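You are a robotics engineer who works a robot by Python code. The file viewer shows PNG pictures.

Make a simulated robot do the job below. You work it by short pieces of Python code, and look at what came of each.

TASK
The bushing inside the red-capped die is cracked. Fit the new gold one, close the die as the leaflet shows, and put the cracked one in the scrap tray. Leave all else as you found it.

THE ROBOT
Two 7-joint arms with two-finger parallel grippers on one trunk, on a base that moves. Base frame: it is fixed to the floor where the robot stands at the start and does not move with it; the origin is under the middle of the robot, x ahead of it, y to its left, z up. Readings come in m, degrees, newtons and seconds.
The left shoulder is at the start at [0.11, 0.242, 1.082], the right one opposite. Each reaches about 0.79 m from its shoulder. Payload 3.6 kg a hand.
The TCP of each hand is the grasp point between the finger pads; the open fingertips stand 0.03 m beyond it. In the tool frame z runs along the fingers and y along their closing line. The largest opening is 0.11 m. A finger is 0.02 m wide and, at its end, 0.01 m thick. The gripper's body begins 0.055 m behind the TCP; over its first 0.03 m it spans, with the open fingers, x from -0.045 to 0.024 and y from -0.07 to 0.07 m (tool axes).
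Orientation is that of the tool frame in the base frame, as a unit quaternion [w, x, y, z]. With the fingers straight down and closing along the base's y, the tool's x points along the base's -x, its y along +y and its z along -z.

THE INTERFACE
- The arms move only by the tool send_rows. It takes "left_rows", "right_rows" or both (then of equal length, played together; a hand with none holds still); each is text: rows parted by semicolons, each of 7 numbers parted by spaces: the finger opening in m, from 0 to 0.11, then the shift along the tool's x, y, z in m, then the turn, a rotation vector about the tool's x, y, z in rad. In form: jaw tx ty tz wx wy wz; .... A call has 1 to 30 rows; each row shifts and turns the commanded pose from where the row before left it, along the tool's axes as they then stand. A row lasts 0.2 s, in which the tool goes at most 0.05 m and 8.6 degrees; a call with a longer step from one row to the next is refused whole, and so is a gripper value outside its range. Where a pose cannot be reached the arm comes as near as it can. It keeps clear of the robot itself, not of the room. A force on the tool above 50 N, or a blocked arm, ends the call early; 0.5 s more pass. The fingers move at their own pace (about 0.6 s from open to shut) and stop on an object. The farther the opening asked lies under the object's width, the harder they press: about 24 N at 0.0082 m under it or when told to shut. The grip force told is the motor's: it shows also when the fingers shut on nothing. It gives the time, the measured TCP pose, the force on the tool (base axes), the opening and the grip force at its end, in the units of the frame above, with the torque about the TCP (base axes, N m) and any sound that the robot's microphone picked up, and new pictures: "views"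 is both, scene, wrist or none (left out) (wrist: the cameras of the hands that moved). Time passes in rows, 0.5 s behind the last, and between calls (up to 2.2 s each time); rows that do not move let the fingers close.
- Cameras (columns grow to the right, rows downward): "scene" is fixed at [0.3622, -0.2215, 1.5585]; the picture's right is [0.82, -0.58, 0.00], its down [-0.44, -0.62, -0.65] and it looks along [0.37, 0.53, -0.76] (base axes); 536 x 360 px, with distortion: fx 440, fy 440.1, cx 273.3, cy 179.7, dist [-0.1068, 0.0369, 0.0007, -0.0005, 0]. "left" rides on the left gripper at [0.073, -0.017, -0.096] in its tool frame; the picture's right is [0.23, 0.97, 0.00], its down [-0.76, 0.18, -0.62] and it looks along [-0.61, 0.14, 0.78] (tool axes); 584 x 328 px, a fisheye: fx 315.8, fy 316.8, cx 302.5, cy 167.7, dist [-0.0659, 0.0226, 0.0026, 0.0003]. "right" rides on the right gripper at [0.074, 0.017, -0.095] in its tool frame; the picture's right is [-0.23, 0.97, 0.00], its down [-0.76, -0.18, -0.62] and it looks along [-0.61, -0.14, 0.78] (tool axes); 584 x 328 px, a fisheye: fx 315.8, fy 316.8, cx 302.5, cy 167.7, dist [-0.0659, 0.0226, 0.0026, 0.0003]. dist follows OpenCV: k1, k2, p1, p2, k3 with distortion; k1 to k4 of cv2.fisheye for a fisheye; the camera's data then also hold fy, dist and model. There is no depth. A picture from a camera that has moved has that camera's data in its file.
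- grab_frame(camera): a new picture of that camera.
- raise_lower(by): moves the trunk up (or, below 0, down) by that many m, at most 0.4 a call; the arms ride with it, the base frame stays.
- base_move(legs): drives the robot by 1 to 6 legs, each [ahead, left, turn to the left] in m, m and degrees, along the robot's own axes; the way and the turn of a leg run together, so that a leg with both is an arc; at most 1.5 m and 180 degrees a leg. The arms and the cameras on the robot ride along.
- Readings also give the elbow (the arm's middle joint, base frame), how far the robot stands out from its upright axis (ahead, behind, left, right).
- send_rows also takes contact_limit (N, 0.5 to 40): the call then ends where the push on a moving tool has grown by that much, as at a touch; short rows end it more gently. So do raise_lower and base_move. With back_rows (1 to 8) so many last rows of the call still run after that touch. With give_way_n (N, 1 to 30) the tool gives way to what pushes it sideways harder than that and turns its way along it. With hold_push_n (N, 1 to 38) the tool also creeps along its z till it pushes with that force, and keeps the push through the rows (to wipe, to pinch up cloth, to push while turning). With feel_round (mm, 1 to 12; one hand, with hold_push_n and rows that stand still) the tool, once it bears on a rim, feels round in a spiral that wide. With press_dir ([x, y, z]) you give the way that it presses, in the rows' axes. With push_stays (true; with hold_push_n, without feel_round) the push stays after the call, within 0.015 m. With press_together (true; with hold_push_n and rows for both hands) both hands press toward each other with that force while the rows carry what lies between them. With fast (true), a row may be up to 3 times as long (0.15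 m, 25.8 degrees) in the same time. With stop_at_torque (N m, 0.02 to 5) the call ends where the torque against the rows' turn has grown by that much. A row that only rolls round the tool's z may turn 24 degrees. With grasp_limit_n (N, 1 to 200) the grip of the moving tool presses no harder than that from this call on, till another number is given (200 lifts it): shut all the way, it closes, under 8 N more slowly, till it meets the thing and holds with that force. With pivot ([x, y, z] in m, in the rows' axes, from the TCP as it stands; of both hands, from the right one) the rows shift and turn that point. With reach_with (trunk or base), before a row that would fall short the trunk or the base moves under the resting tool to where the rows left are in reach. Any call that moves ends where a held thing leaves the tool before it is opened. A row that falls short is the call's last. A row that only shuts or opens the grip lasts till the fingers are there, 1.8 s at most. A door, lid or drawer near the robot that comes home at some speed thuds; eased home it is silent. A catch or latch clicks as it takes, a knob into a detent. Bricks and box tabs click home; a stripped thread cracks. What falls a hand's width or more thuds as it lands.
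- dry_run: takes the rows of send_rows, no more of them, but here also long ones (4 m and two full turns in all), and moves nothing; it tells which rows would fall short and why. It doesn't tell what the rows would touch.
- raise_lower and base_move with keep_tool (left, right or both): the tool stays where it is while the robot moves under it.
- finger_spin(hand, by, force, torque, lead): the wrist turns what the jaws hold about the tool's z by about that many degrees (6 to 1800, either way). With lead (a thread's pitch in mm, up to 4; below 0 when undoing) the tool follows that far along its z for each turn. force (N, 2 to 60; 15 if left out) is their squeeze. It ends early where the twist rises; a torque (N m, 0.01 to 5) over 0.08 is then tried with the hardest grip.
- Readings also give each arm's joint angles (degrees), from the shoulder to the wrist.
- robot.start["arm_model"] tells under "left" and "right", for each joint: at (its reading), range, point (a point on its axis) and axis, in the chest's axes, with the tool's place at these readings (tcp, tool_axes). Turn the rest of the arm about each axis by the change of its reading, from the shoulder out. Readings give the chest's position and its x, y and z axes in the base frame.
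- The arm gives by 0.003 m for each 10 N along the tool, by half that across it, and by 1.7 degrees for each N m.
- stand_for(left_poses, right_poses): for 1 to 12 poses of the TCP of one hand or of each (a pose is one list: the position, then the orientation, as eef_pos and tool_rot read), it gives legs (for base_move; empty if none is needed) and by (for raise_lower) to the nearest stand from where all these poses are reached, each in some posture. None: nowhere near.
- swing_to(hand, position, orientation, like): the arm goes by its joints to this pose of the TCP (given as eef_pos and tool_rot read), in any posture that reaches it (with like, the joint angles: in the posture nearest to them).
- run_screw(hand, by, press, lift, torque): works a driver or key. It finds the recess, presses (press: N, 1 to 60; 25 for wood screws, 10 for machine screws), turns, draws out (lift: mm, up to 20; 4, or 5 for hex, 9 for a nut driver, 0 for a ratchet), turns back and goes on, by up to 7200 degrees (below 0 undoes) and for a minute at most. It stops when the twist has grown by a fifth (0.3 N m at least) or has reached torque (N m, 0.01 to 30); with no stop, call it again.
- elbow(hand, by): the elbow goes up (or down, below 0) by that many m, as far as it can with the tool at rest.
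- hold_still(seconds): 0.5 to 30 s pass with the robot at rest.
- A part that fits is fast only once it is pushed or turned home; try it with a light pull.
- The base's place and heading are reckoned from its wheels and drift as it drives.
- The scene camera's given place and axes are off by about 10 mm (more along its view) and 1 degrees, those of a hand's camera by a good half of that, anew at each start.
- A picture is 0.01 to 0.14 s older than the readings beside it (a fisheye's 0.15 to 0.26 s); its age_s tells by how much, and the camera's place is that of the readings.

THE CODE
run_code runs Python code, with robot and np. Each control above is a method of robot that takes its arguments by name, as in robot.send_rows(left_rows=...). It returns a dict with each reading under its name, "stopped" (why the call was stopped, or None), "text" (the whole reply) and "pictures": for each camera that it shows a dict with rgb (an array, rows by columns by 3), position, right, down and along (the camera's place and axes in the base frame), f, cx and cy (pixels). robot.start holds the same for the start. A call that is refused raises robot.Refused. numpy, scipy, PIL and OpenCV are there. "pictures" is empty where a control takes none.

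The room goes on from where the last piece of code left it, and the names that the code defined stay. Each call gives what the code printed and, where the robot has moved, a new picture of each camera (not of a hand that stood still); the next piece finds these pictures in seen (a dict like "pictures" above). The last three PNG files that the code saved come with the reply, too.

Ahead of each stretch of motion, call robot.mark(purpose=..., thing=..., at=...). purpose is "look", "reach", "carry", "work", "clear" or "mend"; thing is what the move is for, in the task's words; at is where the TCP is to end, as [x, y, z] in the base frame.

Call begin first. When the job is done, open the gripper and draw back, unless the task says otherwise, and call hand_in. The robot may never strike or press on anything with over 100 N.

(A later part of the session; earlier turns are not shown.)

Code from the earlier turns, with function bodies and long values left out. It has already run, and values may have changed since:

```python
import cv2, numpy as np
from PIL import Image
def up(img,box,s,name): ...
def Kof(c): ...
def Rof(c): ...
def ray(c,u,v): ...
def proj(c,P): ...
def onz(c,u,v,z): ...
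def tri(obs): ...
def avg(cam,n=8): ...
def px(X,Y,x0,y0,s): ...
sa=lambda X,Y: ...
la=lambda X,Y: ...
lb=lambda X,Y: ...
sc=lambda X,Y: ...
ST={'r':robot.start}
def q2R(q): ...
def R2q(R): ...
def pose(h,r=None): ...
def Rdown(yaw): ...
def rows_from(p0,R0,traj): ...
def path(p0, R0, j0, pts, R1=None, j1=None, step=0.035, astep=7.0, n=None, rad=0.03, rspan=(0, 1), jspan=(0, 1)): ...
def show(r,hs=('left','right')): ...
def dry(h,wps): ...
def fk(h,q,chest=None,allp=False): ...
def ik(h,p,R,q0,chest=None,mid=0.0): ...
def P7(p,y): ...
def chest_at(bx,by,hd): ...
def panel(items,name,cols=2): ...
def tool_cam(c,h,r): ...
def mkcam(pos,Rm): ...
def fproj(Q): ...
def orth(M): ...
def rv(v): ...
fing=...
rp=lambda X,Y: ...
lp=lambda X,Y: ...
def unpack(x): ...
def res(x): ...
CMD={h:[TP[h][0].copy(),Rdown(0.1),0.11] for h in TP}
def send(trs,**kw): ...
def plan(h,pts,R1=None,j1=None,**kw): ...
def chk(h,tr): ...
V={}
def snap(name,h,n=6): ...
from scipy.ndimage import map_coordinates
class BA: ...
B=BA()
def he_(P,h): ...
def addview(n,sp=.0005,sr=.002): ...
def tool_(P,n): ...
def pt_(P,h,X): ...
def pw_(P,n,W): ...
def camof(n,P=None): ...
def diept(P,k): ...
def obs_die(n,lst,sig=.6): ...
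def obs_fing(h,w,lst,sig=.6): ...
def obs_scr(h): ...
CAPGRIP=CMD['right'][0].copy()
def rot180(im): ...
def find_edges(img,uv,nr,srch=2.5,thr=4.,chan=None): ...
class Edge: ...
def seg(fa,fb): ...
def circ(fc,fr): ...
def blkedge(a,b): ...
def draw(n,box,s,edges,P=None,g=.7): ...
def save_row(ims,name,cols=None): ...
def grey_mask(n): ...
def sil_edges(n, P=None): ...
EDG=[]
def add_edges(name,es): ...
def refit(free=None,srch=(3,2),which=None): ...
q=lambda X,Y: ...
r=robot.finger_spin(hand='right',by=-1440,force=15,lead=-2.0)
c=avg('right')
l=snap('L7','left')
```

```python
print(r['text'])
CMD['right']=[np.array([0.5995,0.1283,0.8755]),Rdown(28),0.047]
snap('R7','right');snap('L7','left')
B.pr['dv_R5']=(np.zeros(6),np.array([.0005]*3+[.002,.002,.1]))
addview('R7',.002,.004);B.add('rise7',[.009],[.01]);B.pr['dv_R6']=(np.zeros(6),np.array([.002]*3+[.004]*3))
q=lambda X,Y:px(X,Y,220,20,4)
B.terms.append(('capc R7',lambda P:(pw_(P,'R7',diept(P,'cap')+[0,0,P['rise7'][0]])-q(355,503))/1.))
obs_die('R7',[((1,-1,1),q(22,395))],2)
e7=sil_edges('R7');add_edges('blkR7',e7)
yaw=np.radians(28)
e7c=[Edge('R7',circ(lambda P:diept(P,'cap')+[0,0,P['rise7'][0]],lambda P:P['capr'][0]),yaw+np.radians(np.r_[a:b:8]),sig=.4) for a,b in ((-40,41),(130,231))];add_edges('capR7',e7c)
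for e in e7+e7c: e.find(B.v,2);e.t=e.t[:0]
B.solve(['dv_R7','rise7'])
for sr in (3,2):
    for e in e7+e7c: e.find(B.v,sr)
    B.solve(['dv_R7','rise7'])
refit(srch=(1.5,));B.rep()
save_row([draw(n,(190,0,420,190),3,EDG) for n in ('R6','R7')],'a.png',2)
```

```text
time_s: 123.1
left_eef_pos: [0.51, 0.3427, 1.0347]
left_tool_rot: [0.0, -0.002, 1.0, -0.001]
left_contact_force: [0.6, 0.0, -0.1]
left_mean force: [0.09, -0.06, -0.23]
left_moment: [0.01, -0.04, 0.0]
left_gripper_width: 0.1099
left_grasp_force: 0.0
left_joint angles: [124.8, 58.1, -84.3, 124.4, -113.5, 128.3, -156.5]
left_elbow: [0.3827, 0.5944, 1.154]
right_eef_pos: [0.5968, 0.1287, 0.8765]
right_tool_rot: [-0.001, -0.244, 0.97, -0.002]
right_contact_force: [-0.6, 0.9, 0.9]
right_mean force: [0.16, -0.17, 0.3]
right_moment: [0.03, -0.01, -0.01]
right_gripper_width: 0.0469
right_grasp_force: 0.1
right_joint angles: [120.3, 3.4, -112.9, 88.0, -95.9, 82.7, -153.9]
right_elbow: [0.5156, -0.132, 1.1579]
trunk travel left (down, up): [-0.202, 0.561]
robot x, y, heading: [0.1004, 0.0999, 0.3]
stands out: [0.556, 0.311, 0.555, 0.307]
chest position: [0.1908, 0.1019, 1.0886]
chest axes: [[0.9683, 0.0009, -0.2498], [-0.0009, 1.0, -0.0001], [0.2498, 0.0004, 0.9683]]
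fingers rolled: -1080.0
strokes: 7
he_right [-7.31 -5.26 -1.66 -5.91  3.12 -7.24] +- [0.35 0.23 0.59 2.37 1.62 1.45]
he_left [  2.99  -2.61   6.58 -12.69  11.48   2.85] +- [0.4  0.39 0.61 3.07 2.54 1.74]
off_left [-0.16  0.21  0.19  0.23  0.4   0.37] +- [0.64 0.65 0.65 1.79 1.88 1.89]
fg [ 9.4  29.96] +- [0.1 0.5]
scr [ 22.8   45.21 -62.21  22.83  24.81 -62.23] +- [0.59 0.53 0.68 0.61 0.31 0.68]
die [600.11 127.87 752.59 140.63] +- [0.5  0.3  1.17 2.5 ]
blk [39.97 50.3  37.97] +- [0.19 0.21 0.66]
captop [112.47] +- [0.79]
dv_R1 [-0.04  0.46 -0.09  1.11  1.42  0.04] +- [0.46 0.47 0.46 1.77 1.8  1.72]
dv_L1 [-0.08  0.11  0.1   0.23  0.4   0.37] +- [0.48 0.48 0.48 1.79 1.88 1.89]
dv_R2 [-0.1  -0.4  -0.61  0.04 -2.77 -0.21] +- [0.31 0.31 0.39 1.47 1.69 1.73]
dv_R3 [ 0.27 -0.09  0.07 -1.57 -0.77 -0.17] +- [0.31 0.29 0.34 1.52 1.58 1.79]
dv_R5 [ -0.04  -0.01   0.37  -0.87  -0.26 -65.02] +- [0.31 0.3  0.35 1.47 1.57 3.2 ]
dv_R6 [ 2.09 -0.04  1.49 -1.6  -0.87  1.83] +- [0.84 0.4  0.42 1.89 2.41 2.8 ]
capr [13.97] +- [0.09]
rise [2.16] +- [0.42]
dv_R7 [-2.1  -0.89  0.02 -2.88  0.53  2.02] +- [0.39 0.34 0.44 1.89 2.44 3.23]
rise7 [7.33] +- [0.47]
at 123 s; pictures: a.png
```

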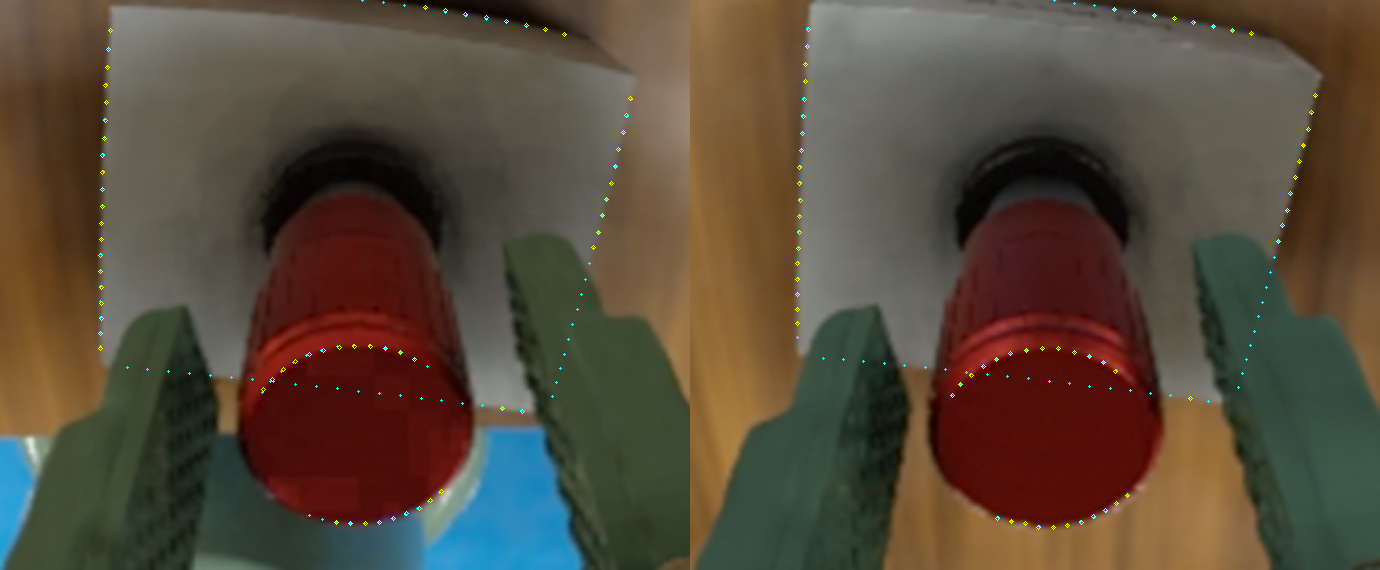

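```python
def tool_(P,n):
    c=V[n];p,R=c['cmd'];d=P['dv_'+n];Rm=R.as_matrix()
    if c['h']=='left' and 'off' not in c: d=d+P['off_left']
    if 'off' in c:
        o=P[c['off']];a=c['anchor']
        return a+o[:3]+rv(o[3:])@(p-a)+d[:3],rv(d[3:])@rv(o[3:])@Rm
    return p+d[:3],rv(d[3:])@Rm
CMD['right']=[np.array([0.5974,0.1274,0.8755]),Rdown(28.1),0.047]
OFF={'right':('offR2',CMD['right'][0].copy()),'left':('off_left',CMD['left'][0].copy())}
B.add('offR2',np.zeros(6),[.0015]*3+[.003]*3)
V['R7']['cmd']=(CMD['right'][0].copy(),CMD['right'][1]);V['R7']['off'],V['R7']['anchor']=OFF['right']
B.add('dv_R7',np.zeros(6),[.0003]*3+[.001]*3)
_snap=snap
def snap(name,h,n=6):
    c=avg(h,n);c['h']=h;c['cmd']=(CMD[h][0].copy(),CMD[h][1]);c['meas']=pose(h);c['w']=ST['r'][h+'_gripper_width'];c['off'],c['anchor']=OFF[h];V[name]=c;return c
def roll(p0,p1,y0,y1,j,maxstep=22.):
    n=int(np.ceil(abs(y1-y0)/maxstep*1.18))+1
    x=(np.arange(n)+.5)/n;v=np.minimum(1,np.minimum(x,1-x)/.15);f=np.cumsum(v)/v.sum()
    return [(np.array(p0)+(np.array(p1)-p0)*u,Rdown(y0+(y1-y0)*u),j) for u in f]
tr=roll(CMD['right'][0],[0.5990,0.1280,0.8755],28.1,-212,0.042)
print(len(tr),chk('right',tr))
robot.mark(purpose='work',thing='red cap of the die',at=list(tr[-1][0]))
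r=send({'right':tr})
```

```text
14 every row is in reach
stopped: None t 126.4
right [0.5991 0.1304 0.8742] yaw 148.20 z [-0.003  -0.0033 -1.    ] F [-0.1, 1.1, -0.1] M [-0.01, -0.01, -0.04] w 0.0416 g 0.0
  | right joints allow a turn about the tool's z of: [110.0, -250.0]
  meas-cmd mm right [ 0.1  2.4 -1.3] rot [-0.1887  0.1733  0.2036] q [112.4, 5.9, -103.2, 87.5, -109.3, 93.6, 83.6] chest [0.1907, 0.1019, 1.0886]
at 126 s; pictures: scene, right
```

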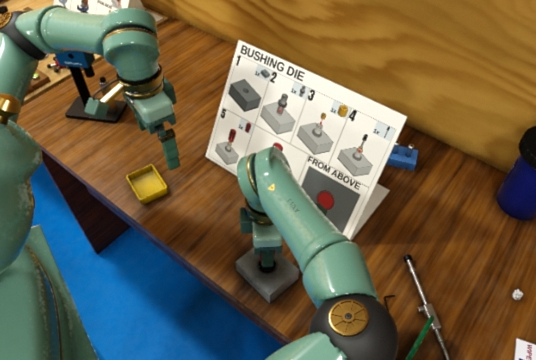

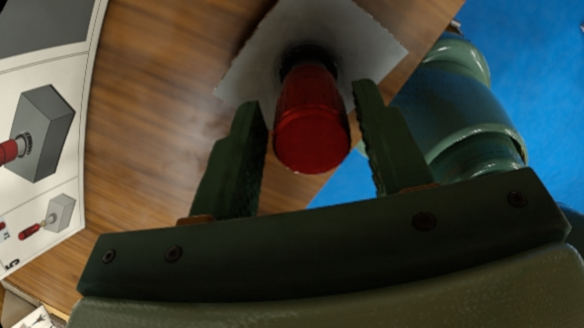

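```python
snap('R8','right');addview('R8',.0003,.001)
yaw=np.radians(-212)
e8=sil_edges('R8');add_edges('blkR8',e8)
e8c=[Edge('R8',circ(lambda P:diept(P,'cap')+[0,0,P['rise7'][0]],lambda P:P['capr'][0]),yaw+np.radians(np.r_[a:b:8]),sig=.4) for a,b in ((-40,41),(130,231))];add_edges('capR8',e8c)
save_row([draw('R8',(190,0,420,190),5,EDG)],'a.png')
```

```text
at 126 s; pictures: a.png
```

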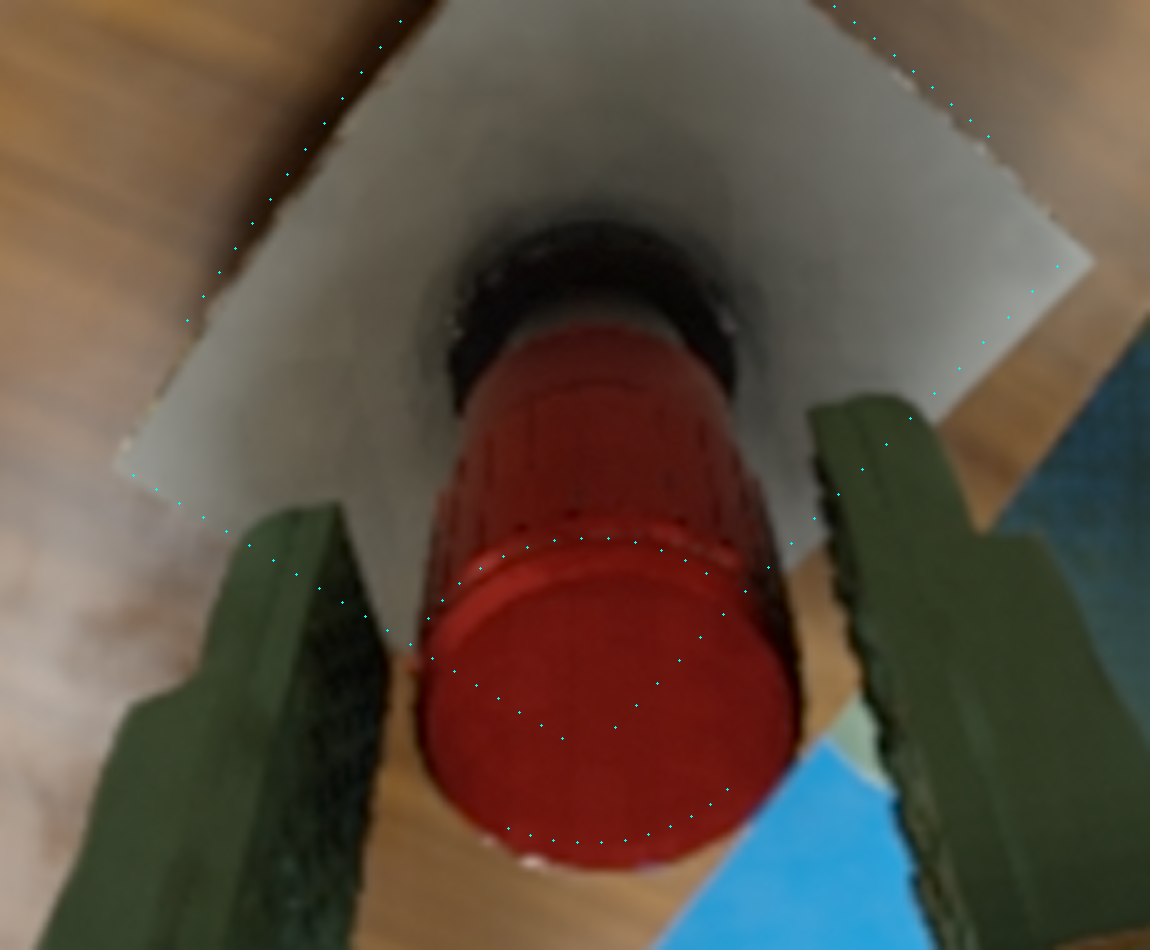

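```python
B.add('fgx',[0.],[.003])
FOBS=[('right',.11,list(zip([(1,-1),(-1,-1),(1,1),(-1,1)],fing['right']))),('left',.11,list(zip([(1,-1),(-1,-1),(1,1),(-1,1)],fing['left']))),
      ('right',.055,[((1,-1),px(222,417,200,20,5)),((-1,-1),px(281,585,200,20,5)),((1,1),px(830,297,200,20,5))])]
q=lambda X,Y:px(X,Y,190,0,5)
FOBS.append(('right',.0418,[((1,-1),q(340,502)),((-1,-1),q(390,665)),((1,1),q(808,411))]))
B.terms=[t for t in B.terms if not t[0].startswith('fing')]
def obs_fing(h,w,lst,sig=.7): B.terms.append(('fing %s %.3f'%(h,w),lambda P:(pt_(P,h,np.array([[a*P['fg'][0]+P['fgx'][0],b*w/2,P['fg'][1]] for (a,b),_ in lst]))-np.array([u for _,u in lst]))/sig))
for f in FOBS: obs_fing(*f)
obs_die('R8',[((1,1,1),q(113,467)),((-1,-1,1),q(1096,261))],.7)
B.terms.append(('capc R8',lambda P:(pw_(P,'R8',diept(P,'cap')+[0,0,P['rise7'][0]])-q(608,718))/.7))
for e in e8+e8c: e.find(B.v,2);e.t=e.t[:0]
B.solve(loss='linear')
refit(srch=(2,1.5));B.rep(res=False)
for n,t in B.terms:
    if n[:4] in('fing','die ','capc','scr '): print(n,np.round(np.ravel(t(B.v)),1))
save_row([draw(n,(190,0,420,190),3,EDG) for n in ('R3','R6','R7','R8')],'a.png',2)
for n in ('R2','R3','R5','R6','R7','R8'):
    p,Rm=tool_(B.v,n);print(n,'tool-die mm',(p-B.v['die'][:3])*1e3,'meas-fit',(V[n]['meas'][0]-p)*1e3)
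```

```text
he_right [-5.65 -5.3  -1.54 -5.56  3.8  -7.43] +- [0.61 0.22 0.6  2.32 1.56 1.5 ]
he_left [  4.64  -2.65   6.69 -12.15  11.99   2.8 ] +- [0.64 0.38 0.63 3.07 2.59 1.87]
off_left [-0.08  0.24  0.23  0.19  0.15  0.47] +- [0.64 0.65 0.65 1.79 1.87 1.9 ]
fg [ 9.31 29.95] +- [0.11 0.5 ]
scr [ 24.43  45.24 -62.04  24.47  24.82 -62.07] +- [0.74 0.51 0.68 0.74 0.3  0.68]
die [598.82 127.77 751.96 140.68] +- [0.39 0.32 1.19 2.51]
blk [40.01 50.38 38.07] +- [0.19 0.21 0.65]
captop [112.42] +- [0.78]
dv_R1 [ 0.03  0.25 -0.07  0.54  1.12 -0.47] +- [0.45 0.45 0.46 1.7  1.75 1.73]
dv_L1 [-0.04  0.12  0.11  0.19  0.15  0.47] +- [0.48 0.48 0.48 1.79 1.87 1.9 ]
dv_R2 [-0.05 -0.51 -0.55 -0.48 -4.17 -0.32] +- [0.31 0.32 0.39 1.46 1.83 1.73]
dv_R3 [ 0.29 -0.19  0.06 -2.23 -2.55 -0.42] +- [0.31 0.31 0.34 1.56 1.78 1.79]
dv_R5 [ -0.11   0.43   0.32  -0.27  -1.97 -65.3 ] +- [0.3  0.32 0.34 1.43 1.73 3.17]
dv_R6 [-0.5  -4.44  1.82 36.01  3.51 -0.19] +- [0.65 0.45 0.42 2.35 2.89 2.86]
capr [14.12] +- [0.09]
rise [2.87] +- [0.48]
dv_R7 [-0.11  0.02  0.04  0.64  0.23 -0.31] +- [0.3  0.24 0.27 1.02 0.99 1.  ]
rise7 [6.4] +- [0.36]
offR2 [-0.61  0.63 -0.29 -4.   -7.83  3.76] +- [0.45 0.4  0.44 1.61 1.51 2.54]
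dv_R8 [ 0.08  0.   -0.05 -1.13 -0.82  0.7 ] +- [0.3  0.25 0.27 1.15 1.09 1.06]
fgx [1.84] +- [0.48]
die R1 [-0.1 -0.3  0.7 -0.2 -0.9  0.7 -1.  -0.4 -0.2  0.6  1.2  3.1]
scr right [-0.2  0.1 -0.1  0.3 -0.1  0.2 -0.1 -0.1]
die L1 [-0.4  0.2 -0.7  0.5  0.3  0.5 -0.6 -1.2  0.6  0.4  0.2  0.6 -0.8  0.7]
scr left [-0.  -0.1  0.1 -0.3  0.1 -0.2 -0.2  0.1]
die R2 [-0.4 -0.4 -0.1 -0.1  0.3  0.9 -0.3  2. ]
die R5 [-0.4  0.5 -0.6  0.6 -0.4  0.1]
die R6 [-0.6 -1.6 -0.6 -1.3]
capc R6 [64.9 96.8]
capc R7 [47.  47.1]
die R7 [ 0.  -0.3]
fing right 0.110 [-2.  -0.3 -0.  -0.8 -0.1  0.1  0.1 -0.2]
fing left 0.110 [-1.1  0.4  0.4 -0.3  0.3  0.5  0.1  0.1]
fing right 0.055 [ 0.7  0.   0.8 -0.6 -0.9  0.2]
fing right 0.042 [ 0.9 -0.2  2.6  1.4 -1.3 -0.4]
die R8 [ 0.5  1.1  0.8 -1.8]
capc R8 [-0.5 -2.3]
R2 tool-die mm [  0.6241  -1.2752 162.4839] meas-fit [-0.9469  1.0087  0.6516]
R3 tool-die mm [  1.4623   0.3424 115.0988] meas-fit [0.315  1.5912 0.3366]
R5 tool-die mm [  1.0643   0.9585 115.3592] meas-fit [-0.4871  0.375   0.3763]
R6 tool-die mm [  0.6728  -3.9068 118.3531] meas-fit [-0.2955  6.3403 -0.7176]
R7 tool-die mm [ -2.1412   0.2868 123.2851] meas-fit [0.1184 0.6467 1.2504]
R8 tool-die mm [ -0.3508   0.8769 123.2113] meas-fit [ 0.6281  1.7567 -0.9758]
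at 126 s; pictures: a.png
```

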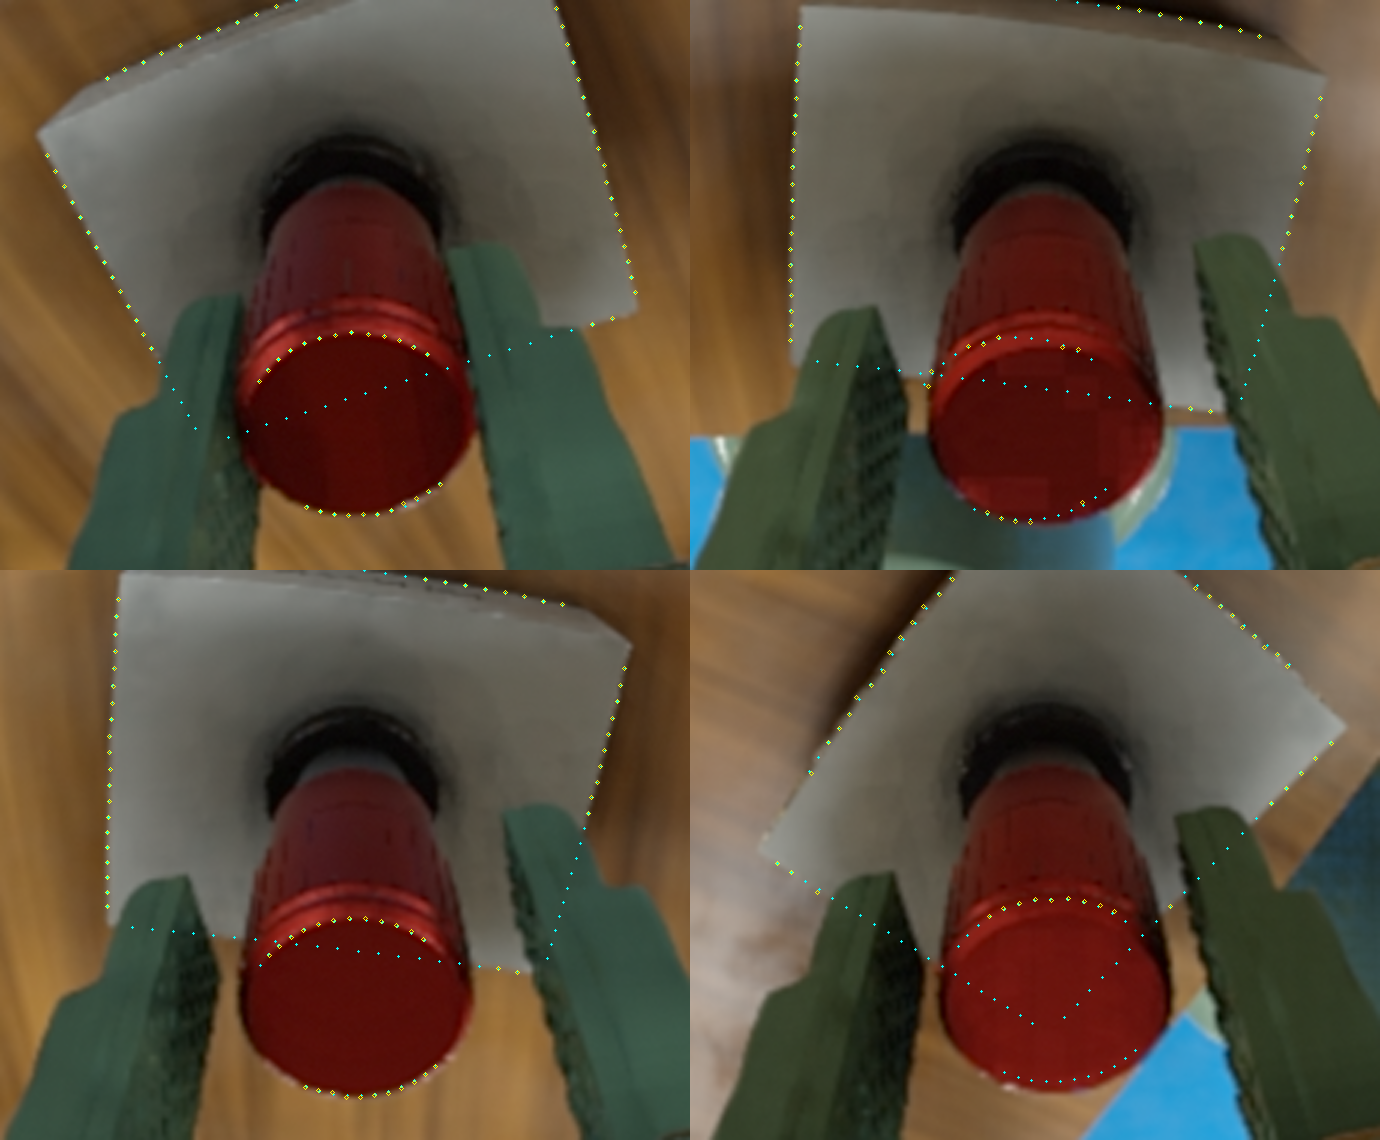

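```python
B.terms=[t for t in B.terms if not t[0].startswith('capc')]
def obs_pt(name,n,f,uv,sig): 
    uv=np.array(uv);B.terms.append((name,lambda P:(pw_(P,n,f(P))-uv)/sig))
obs_pt('capc R6','R6',lambda P:diept(P,'cap')+[0,0,P['rise'][0]],px(357,435,190,0,3),.5)
obs_pt('capc R7','R7',lambda P:diept(P,'cap')+[0,0,P['rise7'][0]],px(355,503,220,20,4),.5)
obs_pt('capc R8','R8',lambda P:diept(P,'cap')+[0,0,P['rise7'][0]],px(608,719,190,0,5),.5)
B.v['dv_R6'][:]=0
for e in EDG:
    if e.n in('R6','R8'): e.t=e.t[:0]
B.solve(loss='linear')
refit(srch=(1.5,1.2));B.rep(res=False)
for n,t in B.terms:
    if n[:4] in('fing','die ','capc','scr '): print(n,np.round(np.ravel(t(B.v)),1))
save_row([draw(n,(190,0,420,190),3,EDG) for n in ('R3','R6','R7','R8')],'a.png',2)
for n in ('R2','R3','R5','R6','R7','R8'):
    p,Rm=tool_(B.v,n);print(n,'tool-die mm',(p-B.v['die'][:3])*1e3,'meas-fit',(V[n]['meas'][0]-p)*1e3,'z',Rm[:,2],V[n]['meas'][1].as_matrix()[:,2])
```

```text
he_right [-5.48 -5.25 -1.48 -6.57  3.7  -7.5 ] +- [0.61 0.22 0.6  2.31 1.53 1.5 ]
he_left [  4.82  -2.7    6.77 -13.11  11.95   2.78] +- [0.64 0.38 0.63 3.08 2.58 1.88]
off_left [-0.14  0.18  0.23  0.1   0.27  0.31] +- [0.64 0.64 0.65 1.79 1.88 1.89]
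fg [ 9.32 29.96] +- [0.11 0.5 ]
scr [ 24.47  45.34 -61.95  24.5   24.88 -61.97] +- [0.73 0.51 0.68 0.73 0.29 0.68]
die [598.61 127.72 752.46 140.67] +- [0.39 0.32 1.19 2.52]
blk [40.08 50.33 37.78] +- [0.19 0.21 0.65]
captop [112.2] +- [0.78]
dv_R1 [-0.03  0.29 -0.13  0.65  1.47 -0.47] +- [0.46 0.45 0.46 1.7  1.79 1.73]
dv_L1 [-0.07  0.09  0.12  0.1   0.27  0.31] +- [0.48 0.48 0.48 1.79 1.88 1.89]
dv_R2 [-0.05 -0.57 -0.56 -0.18 -3.25 -0.54] +- [0.31 0.32 0.39 1.45 1.71 1.74]
dv_R3 [ 0.33 -0.27  0.07 -1.8  -1.33 -0.67] +- [0.31 0.31 0.34 1.5  1.6  1.81]
dv_R5 [ -0.09   0.45   0.36  -0.67  -0.65 -64.91] +- [0.3  0.32 0.34 1.42 1.57 3.16]
dv_R6 [-0.71 -0.9   1.51 -1.73  0.44  1.46] +- [0.62 0.42 0.42 1.78 2.36 2.77]
capr [14.04] +- [0.09]
rise [2.] +- [0.42]
dv_R7 [-0.08  0.13 -0.    0.07  0.09 -0.2 ] +- [0.29 0.25 0.26 0.94 0.97 0.99]
rise7 [6.9] +- [0.34]
offR2 [-0.26  0.35 -0.03 -1.68 -2.39  4.63] +- [0.45 0.4  0.44 1.42 1.42 2.6 ]
dv_R8 [ 0.07 -0.12  0.   -0.25 -0.34  0.64] +- [0.3  0.25 0.27 0.96 0.99 1.05]
fgx [1.89] +- [0.48]
die R1 [-0.1 -0.4  0.8 -0.2 -0.9  0.5 -1.  -0.4 -0.2  0.6  1.2  3.2]
scr right [-0.3  0.  -0.1  0.2 -0.1  0.3 -0.2  0. ]
die L1 [-0.4  0.1 -0.8  0.4  0.1  0.4 -0.6 -1.4  0.7  0.4  0.2  0.7 -0.8  0.8]
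scr left [-0.1 -0.1  0.  -0.3  0.1 -0.2 -0.2  0.1]
die R2 [-0.6 -0.8  0.  -0.   0.4  0.9 -0.4  2. ]
die R5 [-0.4 -0.  -0.7  0.7 -0.3 -0.3]
die R6 [-0.7  0.  -0.3 -0.9]
die R7 [-0.  -0.2]
fing right 0.110 [-2.1 -0.3 -0.  -0.9 -0.1  0.1  0.1 -0.2]
fing left 0.110 [-1.   0.4  0.5 -0.2  0.4  0.6  0.2  0.1]
fing right 0.055 [ 0.7  0.   0.8 -0.6 -1.   0.2]
fing right 0.042 [ 0.8 -0.2  2.5  1.3 -1.3 -0.4]
die R8 [ 0.4  0.9  0.7 -1.5]
capc R6 [-0.2  3. ]
capc R7 [-0.1  3.7]
capc R8 [-0.1  0.6]
R2 tool-die mm [  0.8341  -1.2936 161.9872] meas-fit [-0.9487  1.0714  0.6553] z [ 0.0032 -0.0002 -1.    ] [-0.     0.004 -1.   ]
R3 tool-die mm [  1.7186   0.3079 114.6164] meas-fit [0.2667 1.6699 0.3261] z [ 0.0013 -0.0018 -1.    ] [-0.002 -0.002 -1.   ]
R5 tool-die mm [  1.2907   1.025  114.8991] meas-fit [-0.5054  0.3528  0.3434] z [ 0.0006 -0.0007 -1.    ] [ 0.  0. -1.]
R6 tool-die mm [  0.673   -0.3247 117.5527] meas-fit [-0.0876  2.8025 -0.4102] z [-0.0004 -0.0017 -1.    ] [-0.0024  0.0015 -1.    ]
R7 tool-die mm [ -1.5539   0.1655 123.0103] meas-fit [-0.2608  0.8123  1.0322] z [ 0.0023 -0.0016 -1.    ] [-0.001  -0.0044 -1.    ]
R8 tool-die mm [  0.1943   0.5186 123.02  ] meas-fit [ 0.291   2.1592 -1.2775] z [ 0.0027 -0.0019 -1.    ] [-0.003  -0.0033 -1.    ]
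at 126 s; pictures: a.png
```

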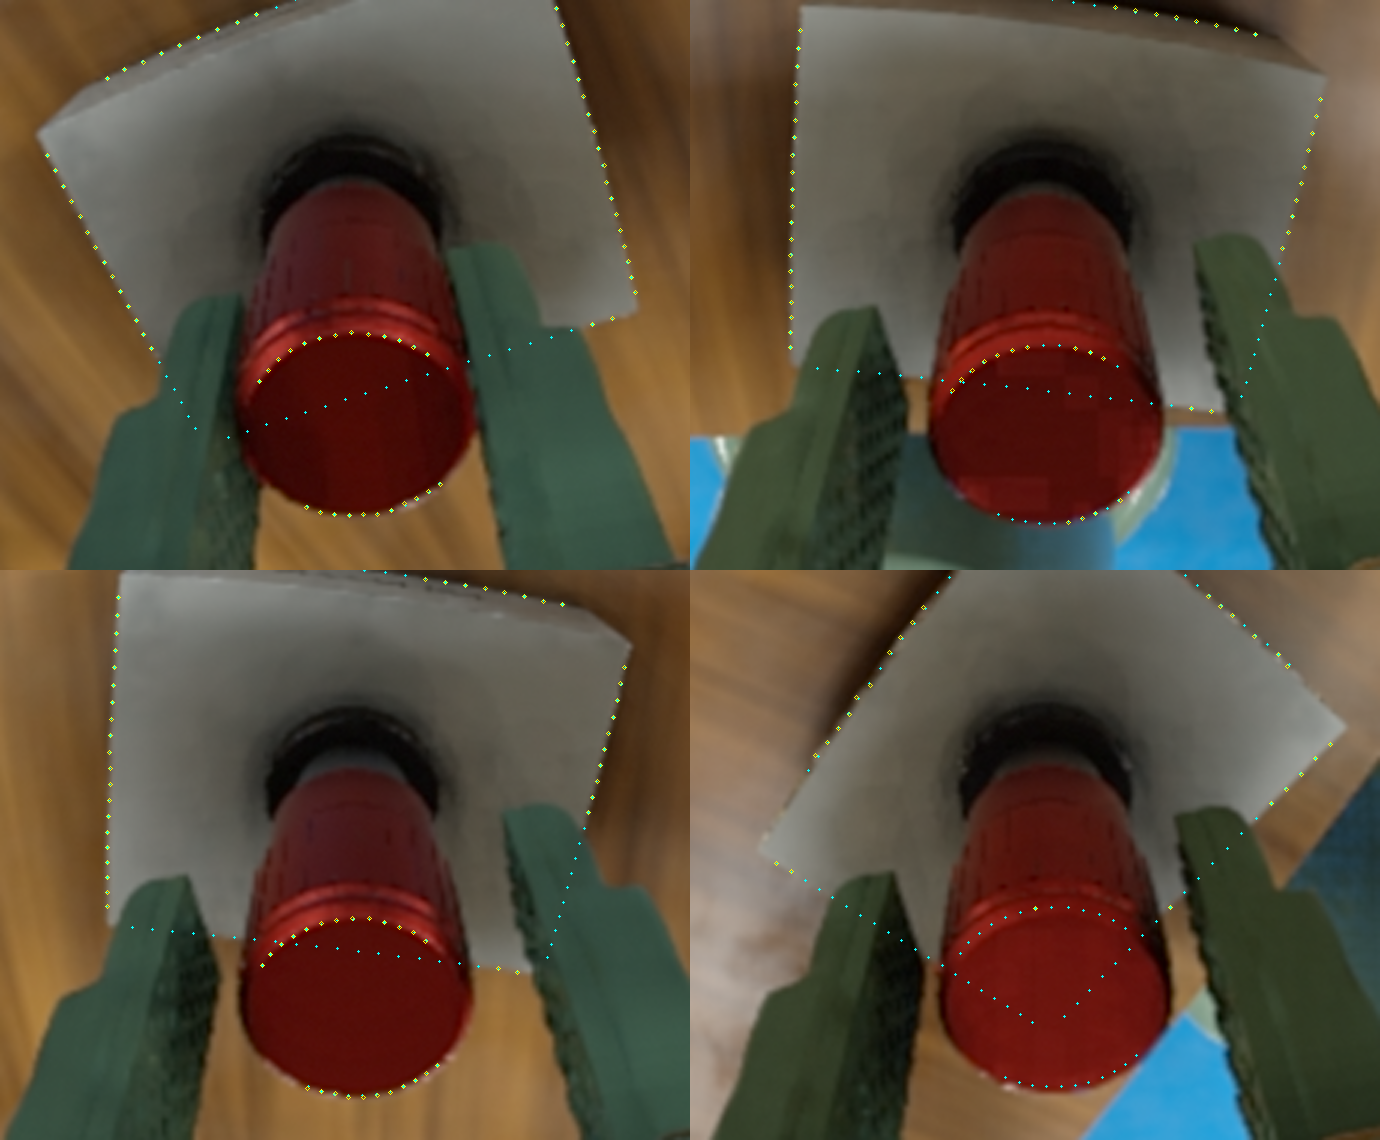

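```python
p0=CMD['right'][0]+[-0.0002,-0.0004,0]
tr=[(p0,Rdown(-212),0.022)]*2+roll(p0,p0+[0,0,0.0022],-212,20,0.022)
robot.mark(purpose='work',thing='red cap of the die',at=list(tr[-1][0]))
r=send({'right':tr})
```

```text
stopped: None t 130.2
right [0.5972 0.1293 0.8768] yaw 20.51 z [-0.0036 -0.0027 -1.    ] F [-3.0, 0.1, -3.5] M [-0.02, -0.03, -0.01] w 0.0303 g 20.2
  | right joints allow a turn about the tool's z of: [340.0, -20.0]
  meas-cmd mm right [-1.6  1.7 -0.9] rot [-0.1527  0.2058  0.5072] q [120.4, 3.4, -113.0, 87.9, -95.6, 82.5, -146.2] chest [0.1908, 0.1019, 1.0886]
at 130 s; pictures: scene, right
```

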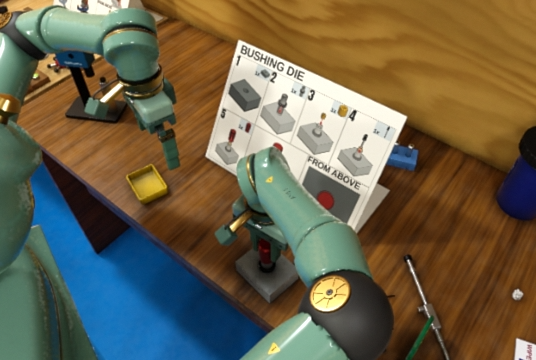

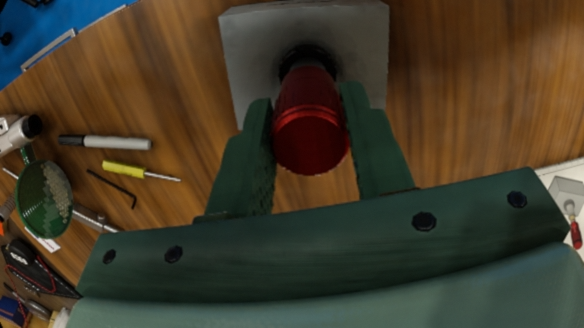

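```python
def stroke(dxy=(0,0),pitch=.0019,pull=.0009,y0=-275,y1=20):
    p,_,_=CMD['right'];yaw=YAW['right']
    pa=p+[dxy[0],dxy[1],-pull]
    robot.mark(purpose='work',thing='red cap of the die',at=list(pa))
    send({'right':[(pa,Rdown(yaw),0.040)]+roll(pa,pa,yaw,y0,0.040)})
    r=send({'right':[(pa,Rdown(y0),0.022)]+roll(pa,pa+[0,0,pull+pitch*(y1-y0)/360],y0,y1,0.022)});YAW['right']=y1
    return r
YAW={'right':20,'left':0.1}
r=stroke((-0.00025,0))
```

```text
stopped: None t 135.1
right [0.5982 0.1306 0.8778] yaw 85.22 z [-0.0045 -0.0069 -1.    ] F [-0.9, -0.6, -0.8] M [0.01, 0.0, 0.0] w 0.0401 g 0.1
  | right joints allow a turn about the tool's z of: [30.0, -320.0]
  meas-cmd mm right [-0.35  3.    1.  ] rot [-0.3941  0.2605  0.218 ] q [109.6, 6.2, -99.5, 87.4, -114.2, 98.3, 145.1] chest [0.1908, 0.1019, 1.0886]
stopped: None t 139.3
right [0.5978 0.1285 0.8791] yaw 20.39 z [-0.0013 -0.0043 -1.    ] F [-0.3, -0.6, 0.6] M [0.02, -0.02, 0.0] w 0.0299 g 24.0
  | right joints allow a turn about the tool's z of: [340.0, -20.0]
  meas-cmd mm right [-0.75    0.9    -0.1569] rot [-0.2457  0.0731  0.3944] q [121.0, 3.3, -113.0, 88.0, -95.4, 82.7, -146.2] chest [0.1908, 0.1019, 1.0886]
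at 139 s; pictures: scene, right
```

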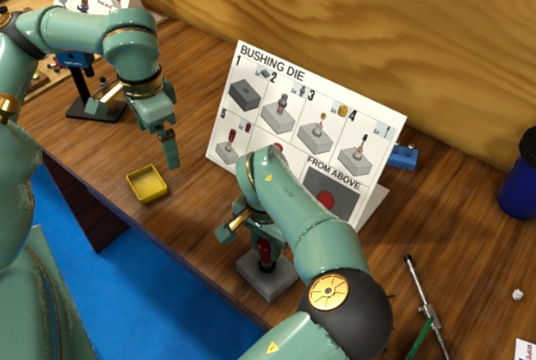

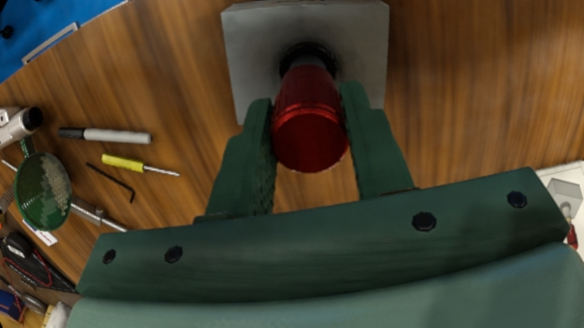

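```python
snap('R9','right');snap('L9','left')
CAPFREE=CMD['right'][0].copy();print(CAPFREE)
tr=plan('right',[CAPFREE+[0,0,0.055]],step=0.008)
robot.mark(purpose='carry',thing='red cap of the die',at=list(tr[-1][0]))
r=send({'right':tr},contact_limit=6)
```

```text
[0.5986 0.1276 0.8793]
stopped: None t 142.0
right [0.599  0.1295 0.9344] yaw 20.15 z [-0.0013 -0.0043 -1.    ] F [0.0, 0.9, -1.4] M [0.03, 0.0, -0.06] w 0.0299 g 23.8
  | right joints allow a turn about the tool's z of: [320.0, -20.0]
  meas-cmd mm right [0.45   1.9    0.1431] rot [-0.2455  0.073   0.1487] q [126.7, 4.0, -110.2, 87.2, -92.0, 88.4, -150.4] chest [0.1908, 0.1018, 1.0886]
at 142 s; pictures: scene, right
```

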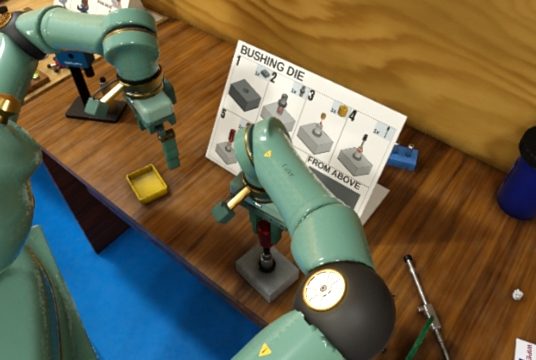

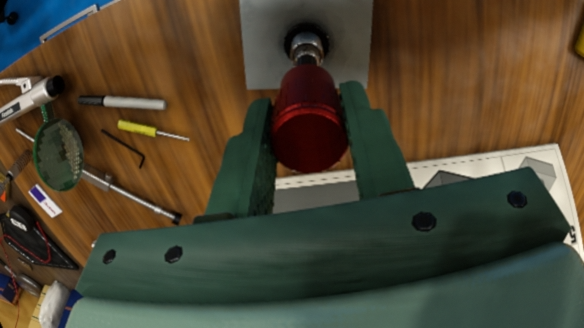

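```python
c=snap('R10','right',10);l=snap('L10','left',12);S2=avg('scene',10)
panel([(c['f32'],(270,10,350,110),9,.7),(l['f32'],(55,45,155,145),9,.6)],'a.png',2)
panel([(S2['f32'],(240,205,295,285),11,.6)],'b.png',1)
```

```text
at 142 s; pictures: a.png, b.png
```

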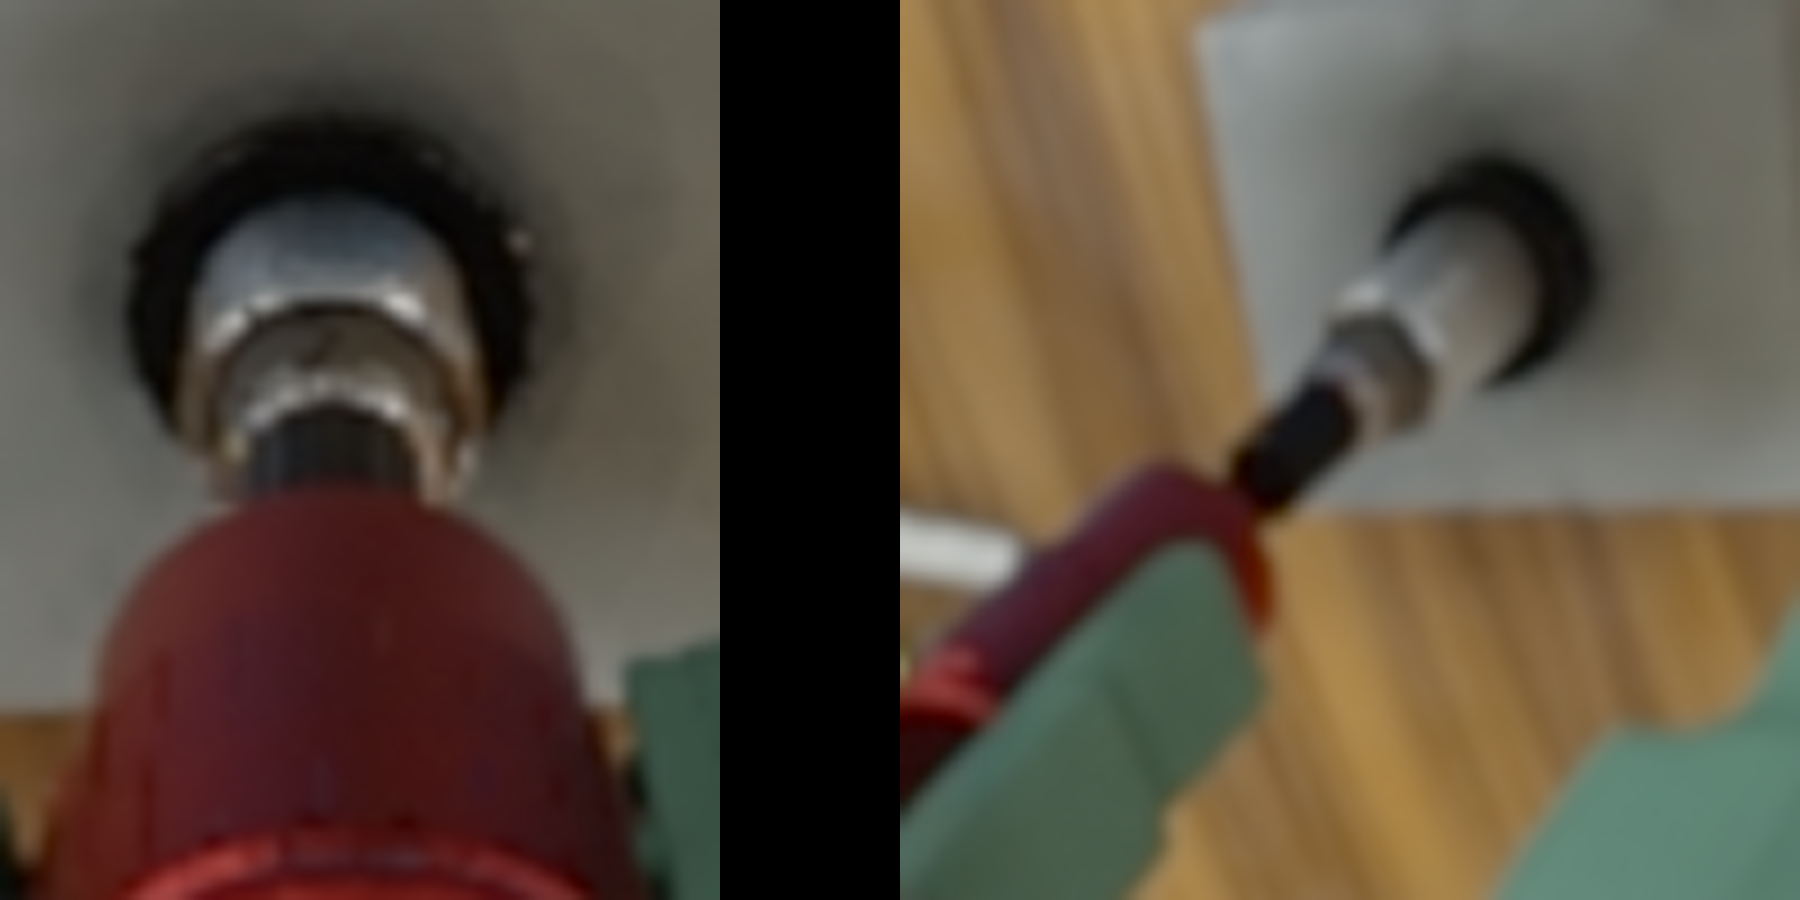

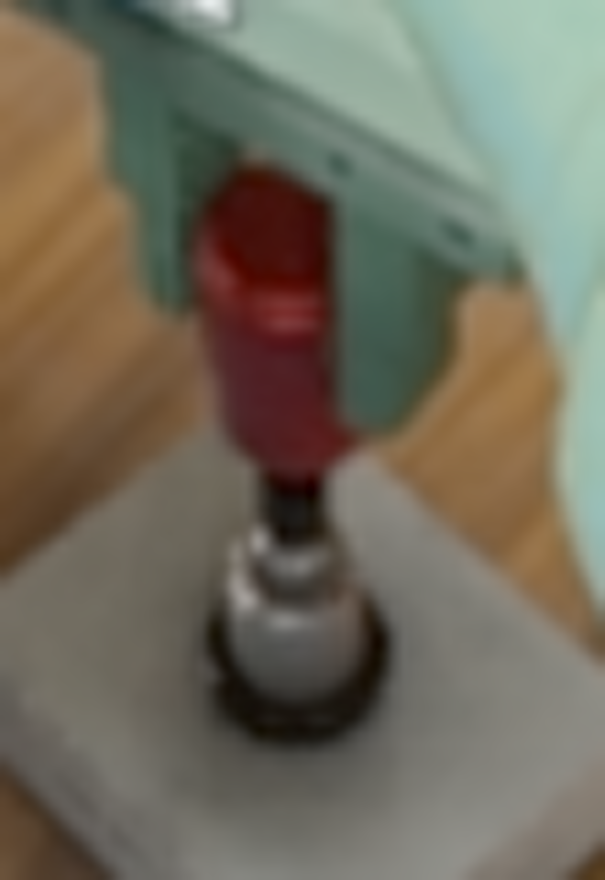

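```python
for n in ('R9','R10'): addview(n,.0003,.001)
addview('L10',.0008,.002)
for n in ('R10','L10'):
    es=sil_edges(n);add_edges('blk'+n,es)
    for sr in (3,2):
        for e in es: e.find(B.v,sr)
        B.solve(['dv_'+n])
B.rep(['dv_R10','dv_L10'])
def ring_overlay(n,box,s,rings,g=.6,center=None):
    x0,y0,x1,y1=box
    im=cv2.resize(255*(V[n]['f32'][y0:y1,x0:x1].astype(np.float32)/255)**g,None,fx=s,fy=s,interpolation=cv2.INTER_CUBIC).clip(0,255).astype(np.uint8)
    t=np.radians(np.arange(0,360,9));cols=[(0,255,255),(255,255,0),(0,255,0),(255,0,255),(255,128,0),(255,255,255),(80,160,255)]
    cxy=B.v['die'][:2] if center is None else center
    for k,(z,rr) in enumerate(rings):
        u=pw_(B.v,n,np.stack([cxy[0]+rr*np.cos(t),cxy[1]+rr*np.sin(t),z+0*t],1))
        for a in u: cv2.circle(im,tuple(np.round(((a-[x0,y0])+.5)*s-.5).astype(int).tolist()),1,cols[k%7],-1)
    return im
rings=[(.7902,.0172),(.797,.0112),(.820,.0112),(.831,.0088),(.853,.006),(.874,.0135)]
save_row([ring_overlay('R10',(270,10,350,110),9,rings),ring_overlay('L10',(55,45,155,145),9,rings)],'a.png')
```

```text
dv_R10 [ 0.21  0.23 -0.44  0.32 -0.36 -0.01] +- [0.]
dv_L10 [-0.37 -0.2   0.22 -0.7   0.58 -0.66] +- [0.6  0.6  0.68 1.56 1.74 1.81]
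at 142 s; pictures: a.png
```

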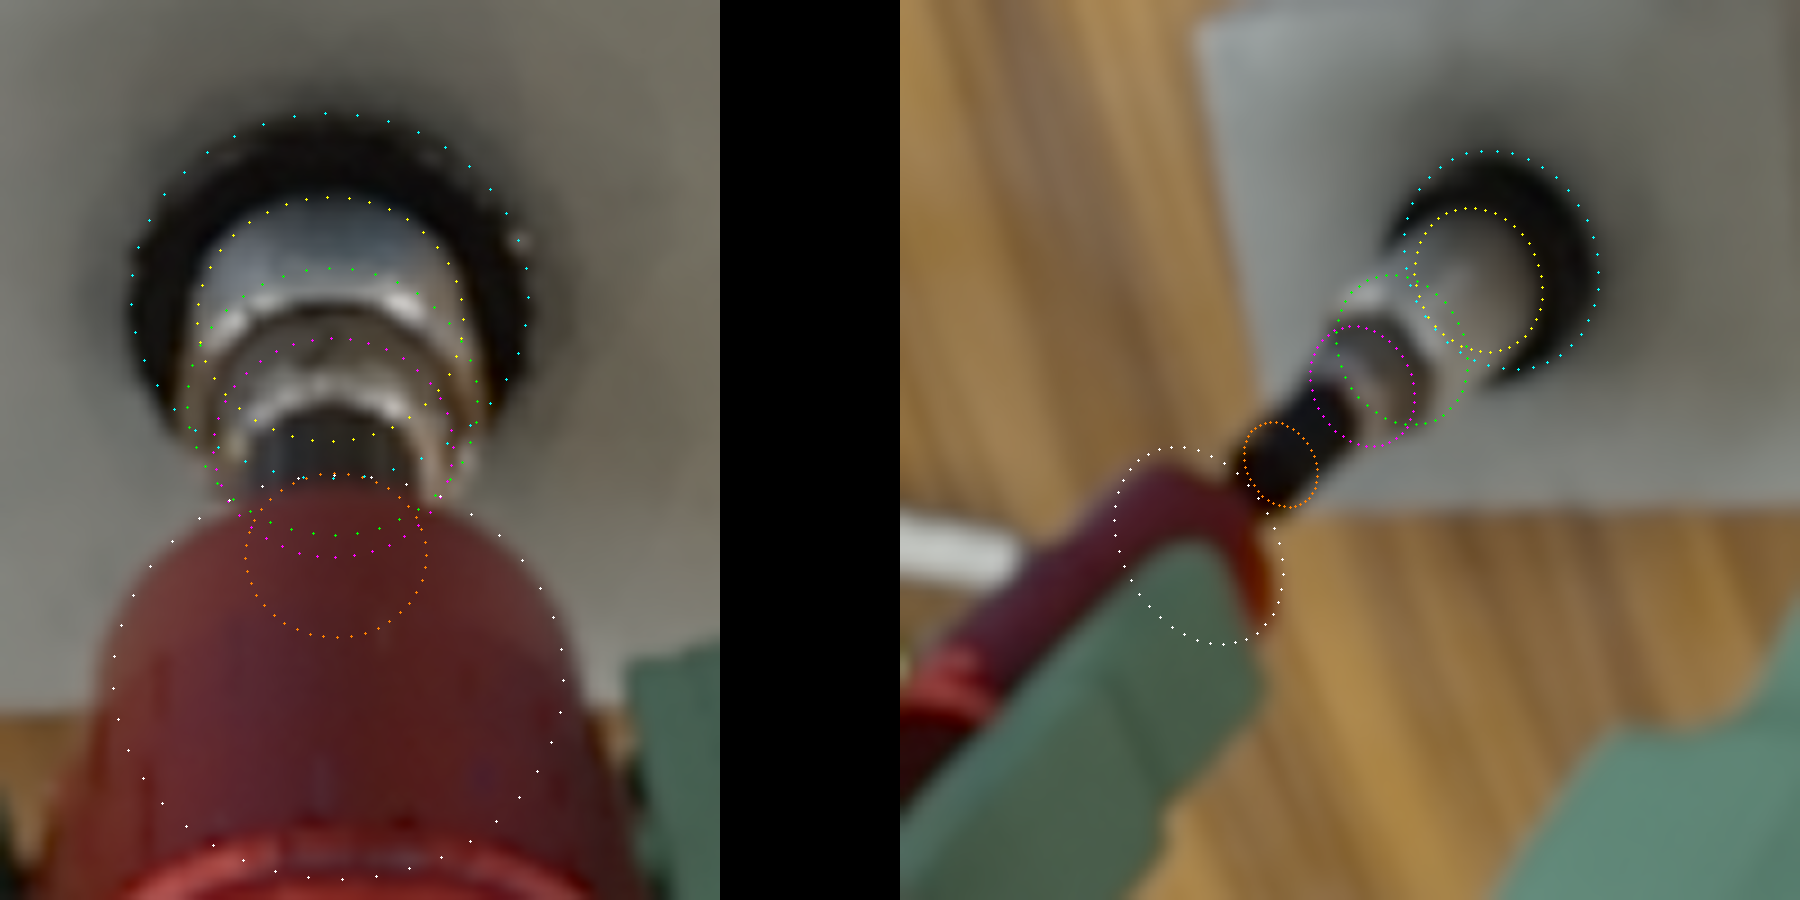

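```python
c=camof('R10');zt=B.v['die'][2]
for n,(u,v) in dict(pen1=(79,100),pen2=(165,104),sd=(188,139),edge=(99,7),edge2=(12,48)).items(): print(n,onz(c,u,v,zt+.004))
CAPXY=np.array([0.628,0.020])
tr=plan('right',[[*CAPXY,0.930],[*CAPXY,0.815]],Rdown(15),step=0.03,rad=0.05)
print(len(tr),chk('right',tr))
print(np.array([t[0] for t in tr]))
```

```text
pen1 [ 0.6841 -0.1308  0.7565]
pen2 [ 0.6848 -0.009   0.7565]
sd [0.7271 0.0147 0.7565]
edge [ 0.5751 -0.0815  0.7565]
edge2 [ 0.6083 -0.2422  0.7565]
10 every row is in reach
[[0.6001 0.1218 0.934 ]
 [0.6049 0.1042 0.9333]
 [0.612  0.0785 0.9323]
 [0.619  0.053  0.9297]
 [0.625  0.031  0.9167]
 [0.6278 0.0209 0.8926]
 [0.628  0.02   0.8659]
 [0.628  0.02   0.8393]
 [0.628  0.02   0.8211]
 [0.628  0.02   0.815 ]]
at 142 s; pictures: scene
```

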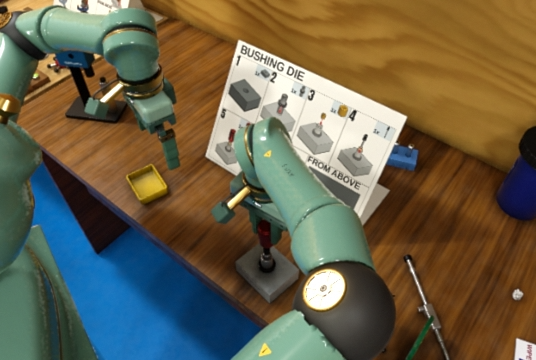

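```python
CAPXY=np.array([0.628,0.012])
tr=plan('right',[[*CAPXY,0.932],[*CAPXY,0.816]],Rdown(15),step=0.03,rad=0.05)
robot.mark(purpose='carry',thing='red cap of the die',at=[*CAPXY,0.809])
r=send({'right':tr})
p=CMD['right'][0].copy()
r=send({'right':[(p-[0,0,0.002*k],Rdown(15),0.022) for k in range(1,7)]},contact_limit=3)
```

```text
stopped: None t 144.4
right [0.6287 0.0134 0.8158] yaw 15.17 z [-0.0026 -0.0104 -0.9999] F [0.1, -0.2, 0.5] M [-0.03, 0.0, 0.01] w 0.0299 g 23.6
  | right joints allow a turn about the tool's z of: [350.0, -20.0]
  meas-cmd mm right [ 0.7  1.4 -0.2] rot [-0.5981  0.1525  0.1741] q [115.6, 19.2, -119.5, 93.7, -101.5, 76.2, -147.0] chest [0.1909, 0.1019, 1.0886]
stopped: stopped in row 6 (right hand): the force on the tool changed by as much as was asked; the commanded pose now lies on the row's line, as far along as the tool got t 146.3
right [0.628  0.0128 0.8068] yaw 15.29 z [-0.0029 -0.0085 -1.    ] F [0.8, 0.4, -0.2] M [-0.02, 0.02, 0.03] w 0.0299 g 24.0
  | right joints allow a turn about the tool's z of: [350.0, -20.0]
  | stopped in row 6 (right hand): the force on the tool changed by as much as was asked; the commanded pose now lies on the row's line, as far along as the tool got
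  meas-cmd mm right [0.  0.8 2.8] rot [-0.4844  0.1674  0.2877] q [114.5, 19.1, -119.8, 93.5, -102.2, 75.2, -146.5] chest [0.1908, 0.1018, 1.0886]
at 146 s; pictures: scene, right
```

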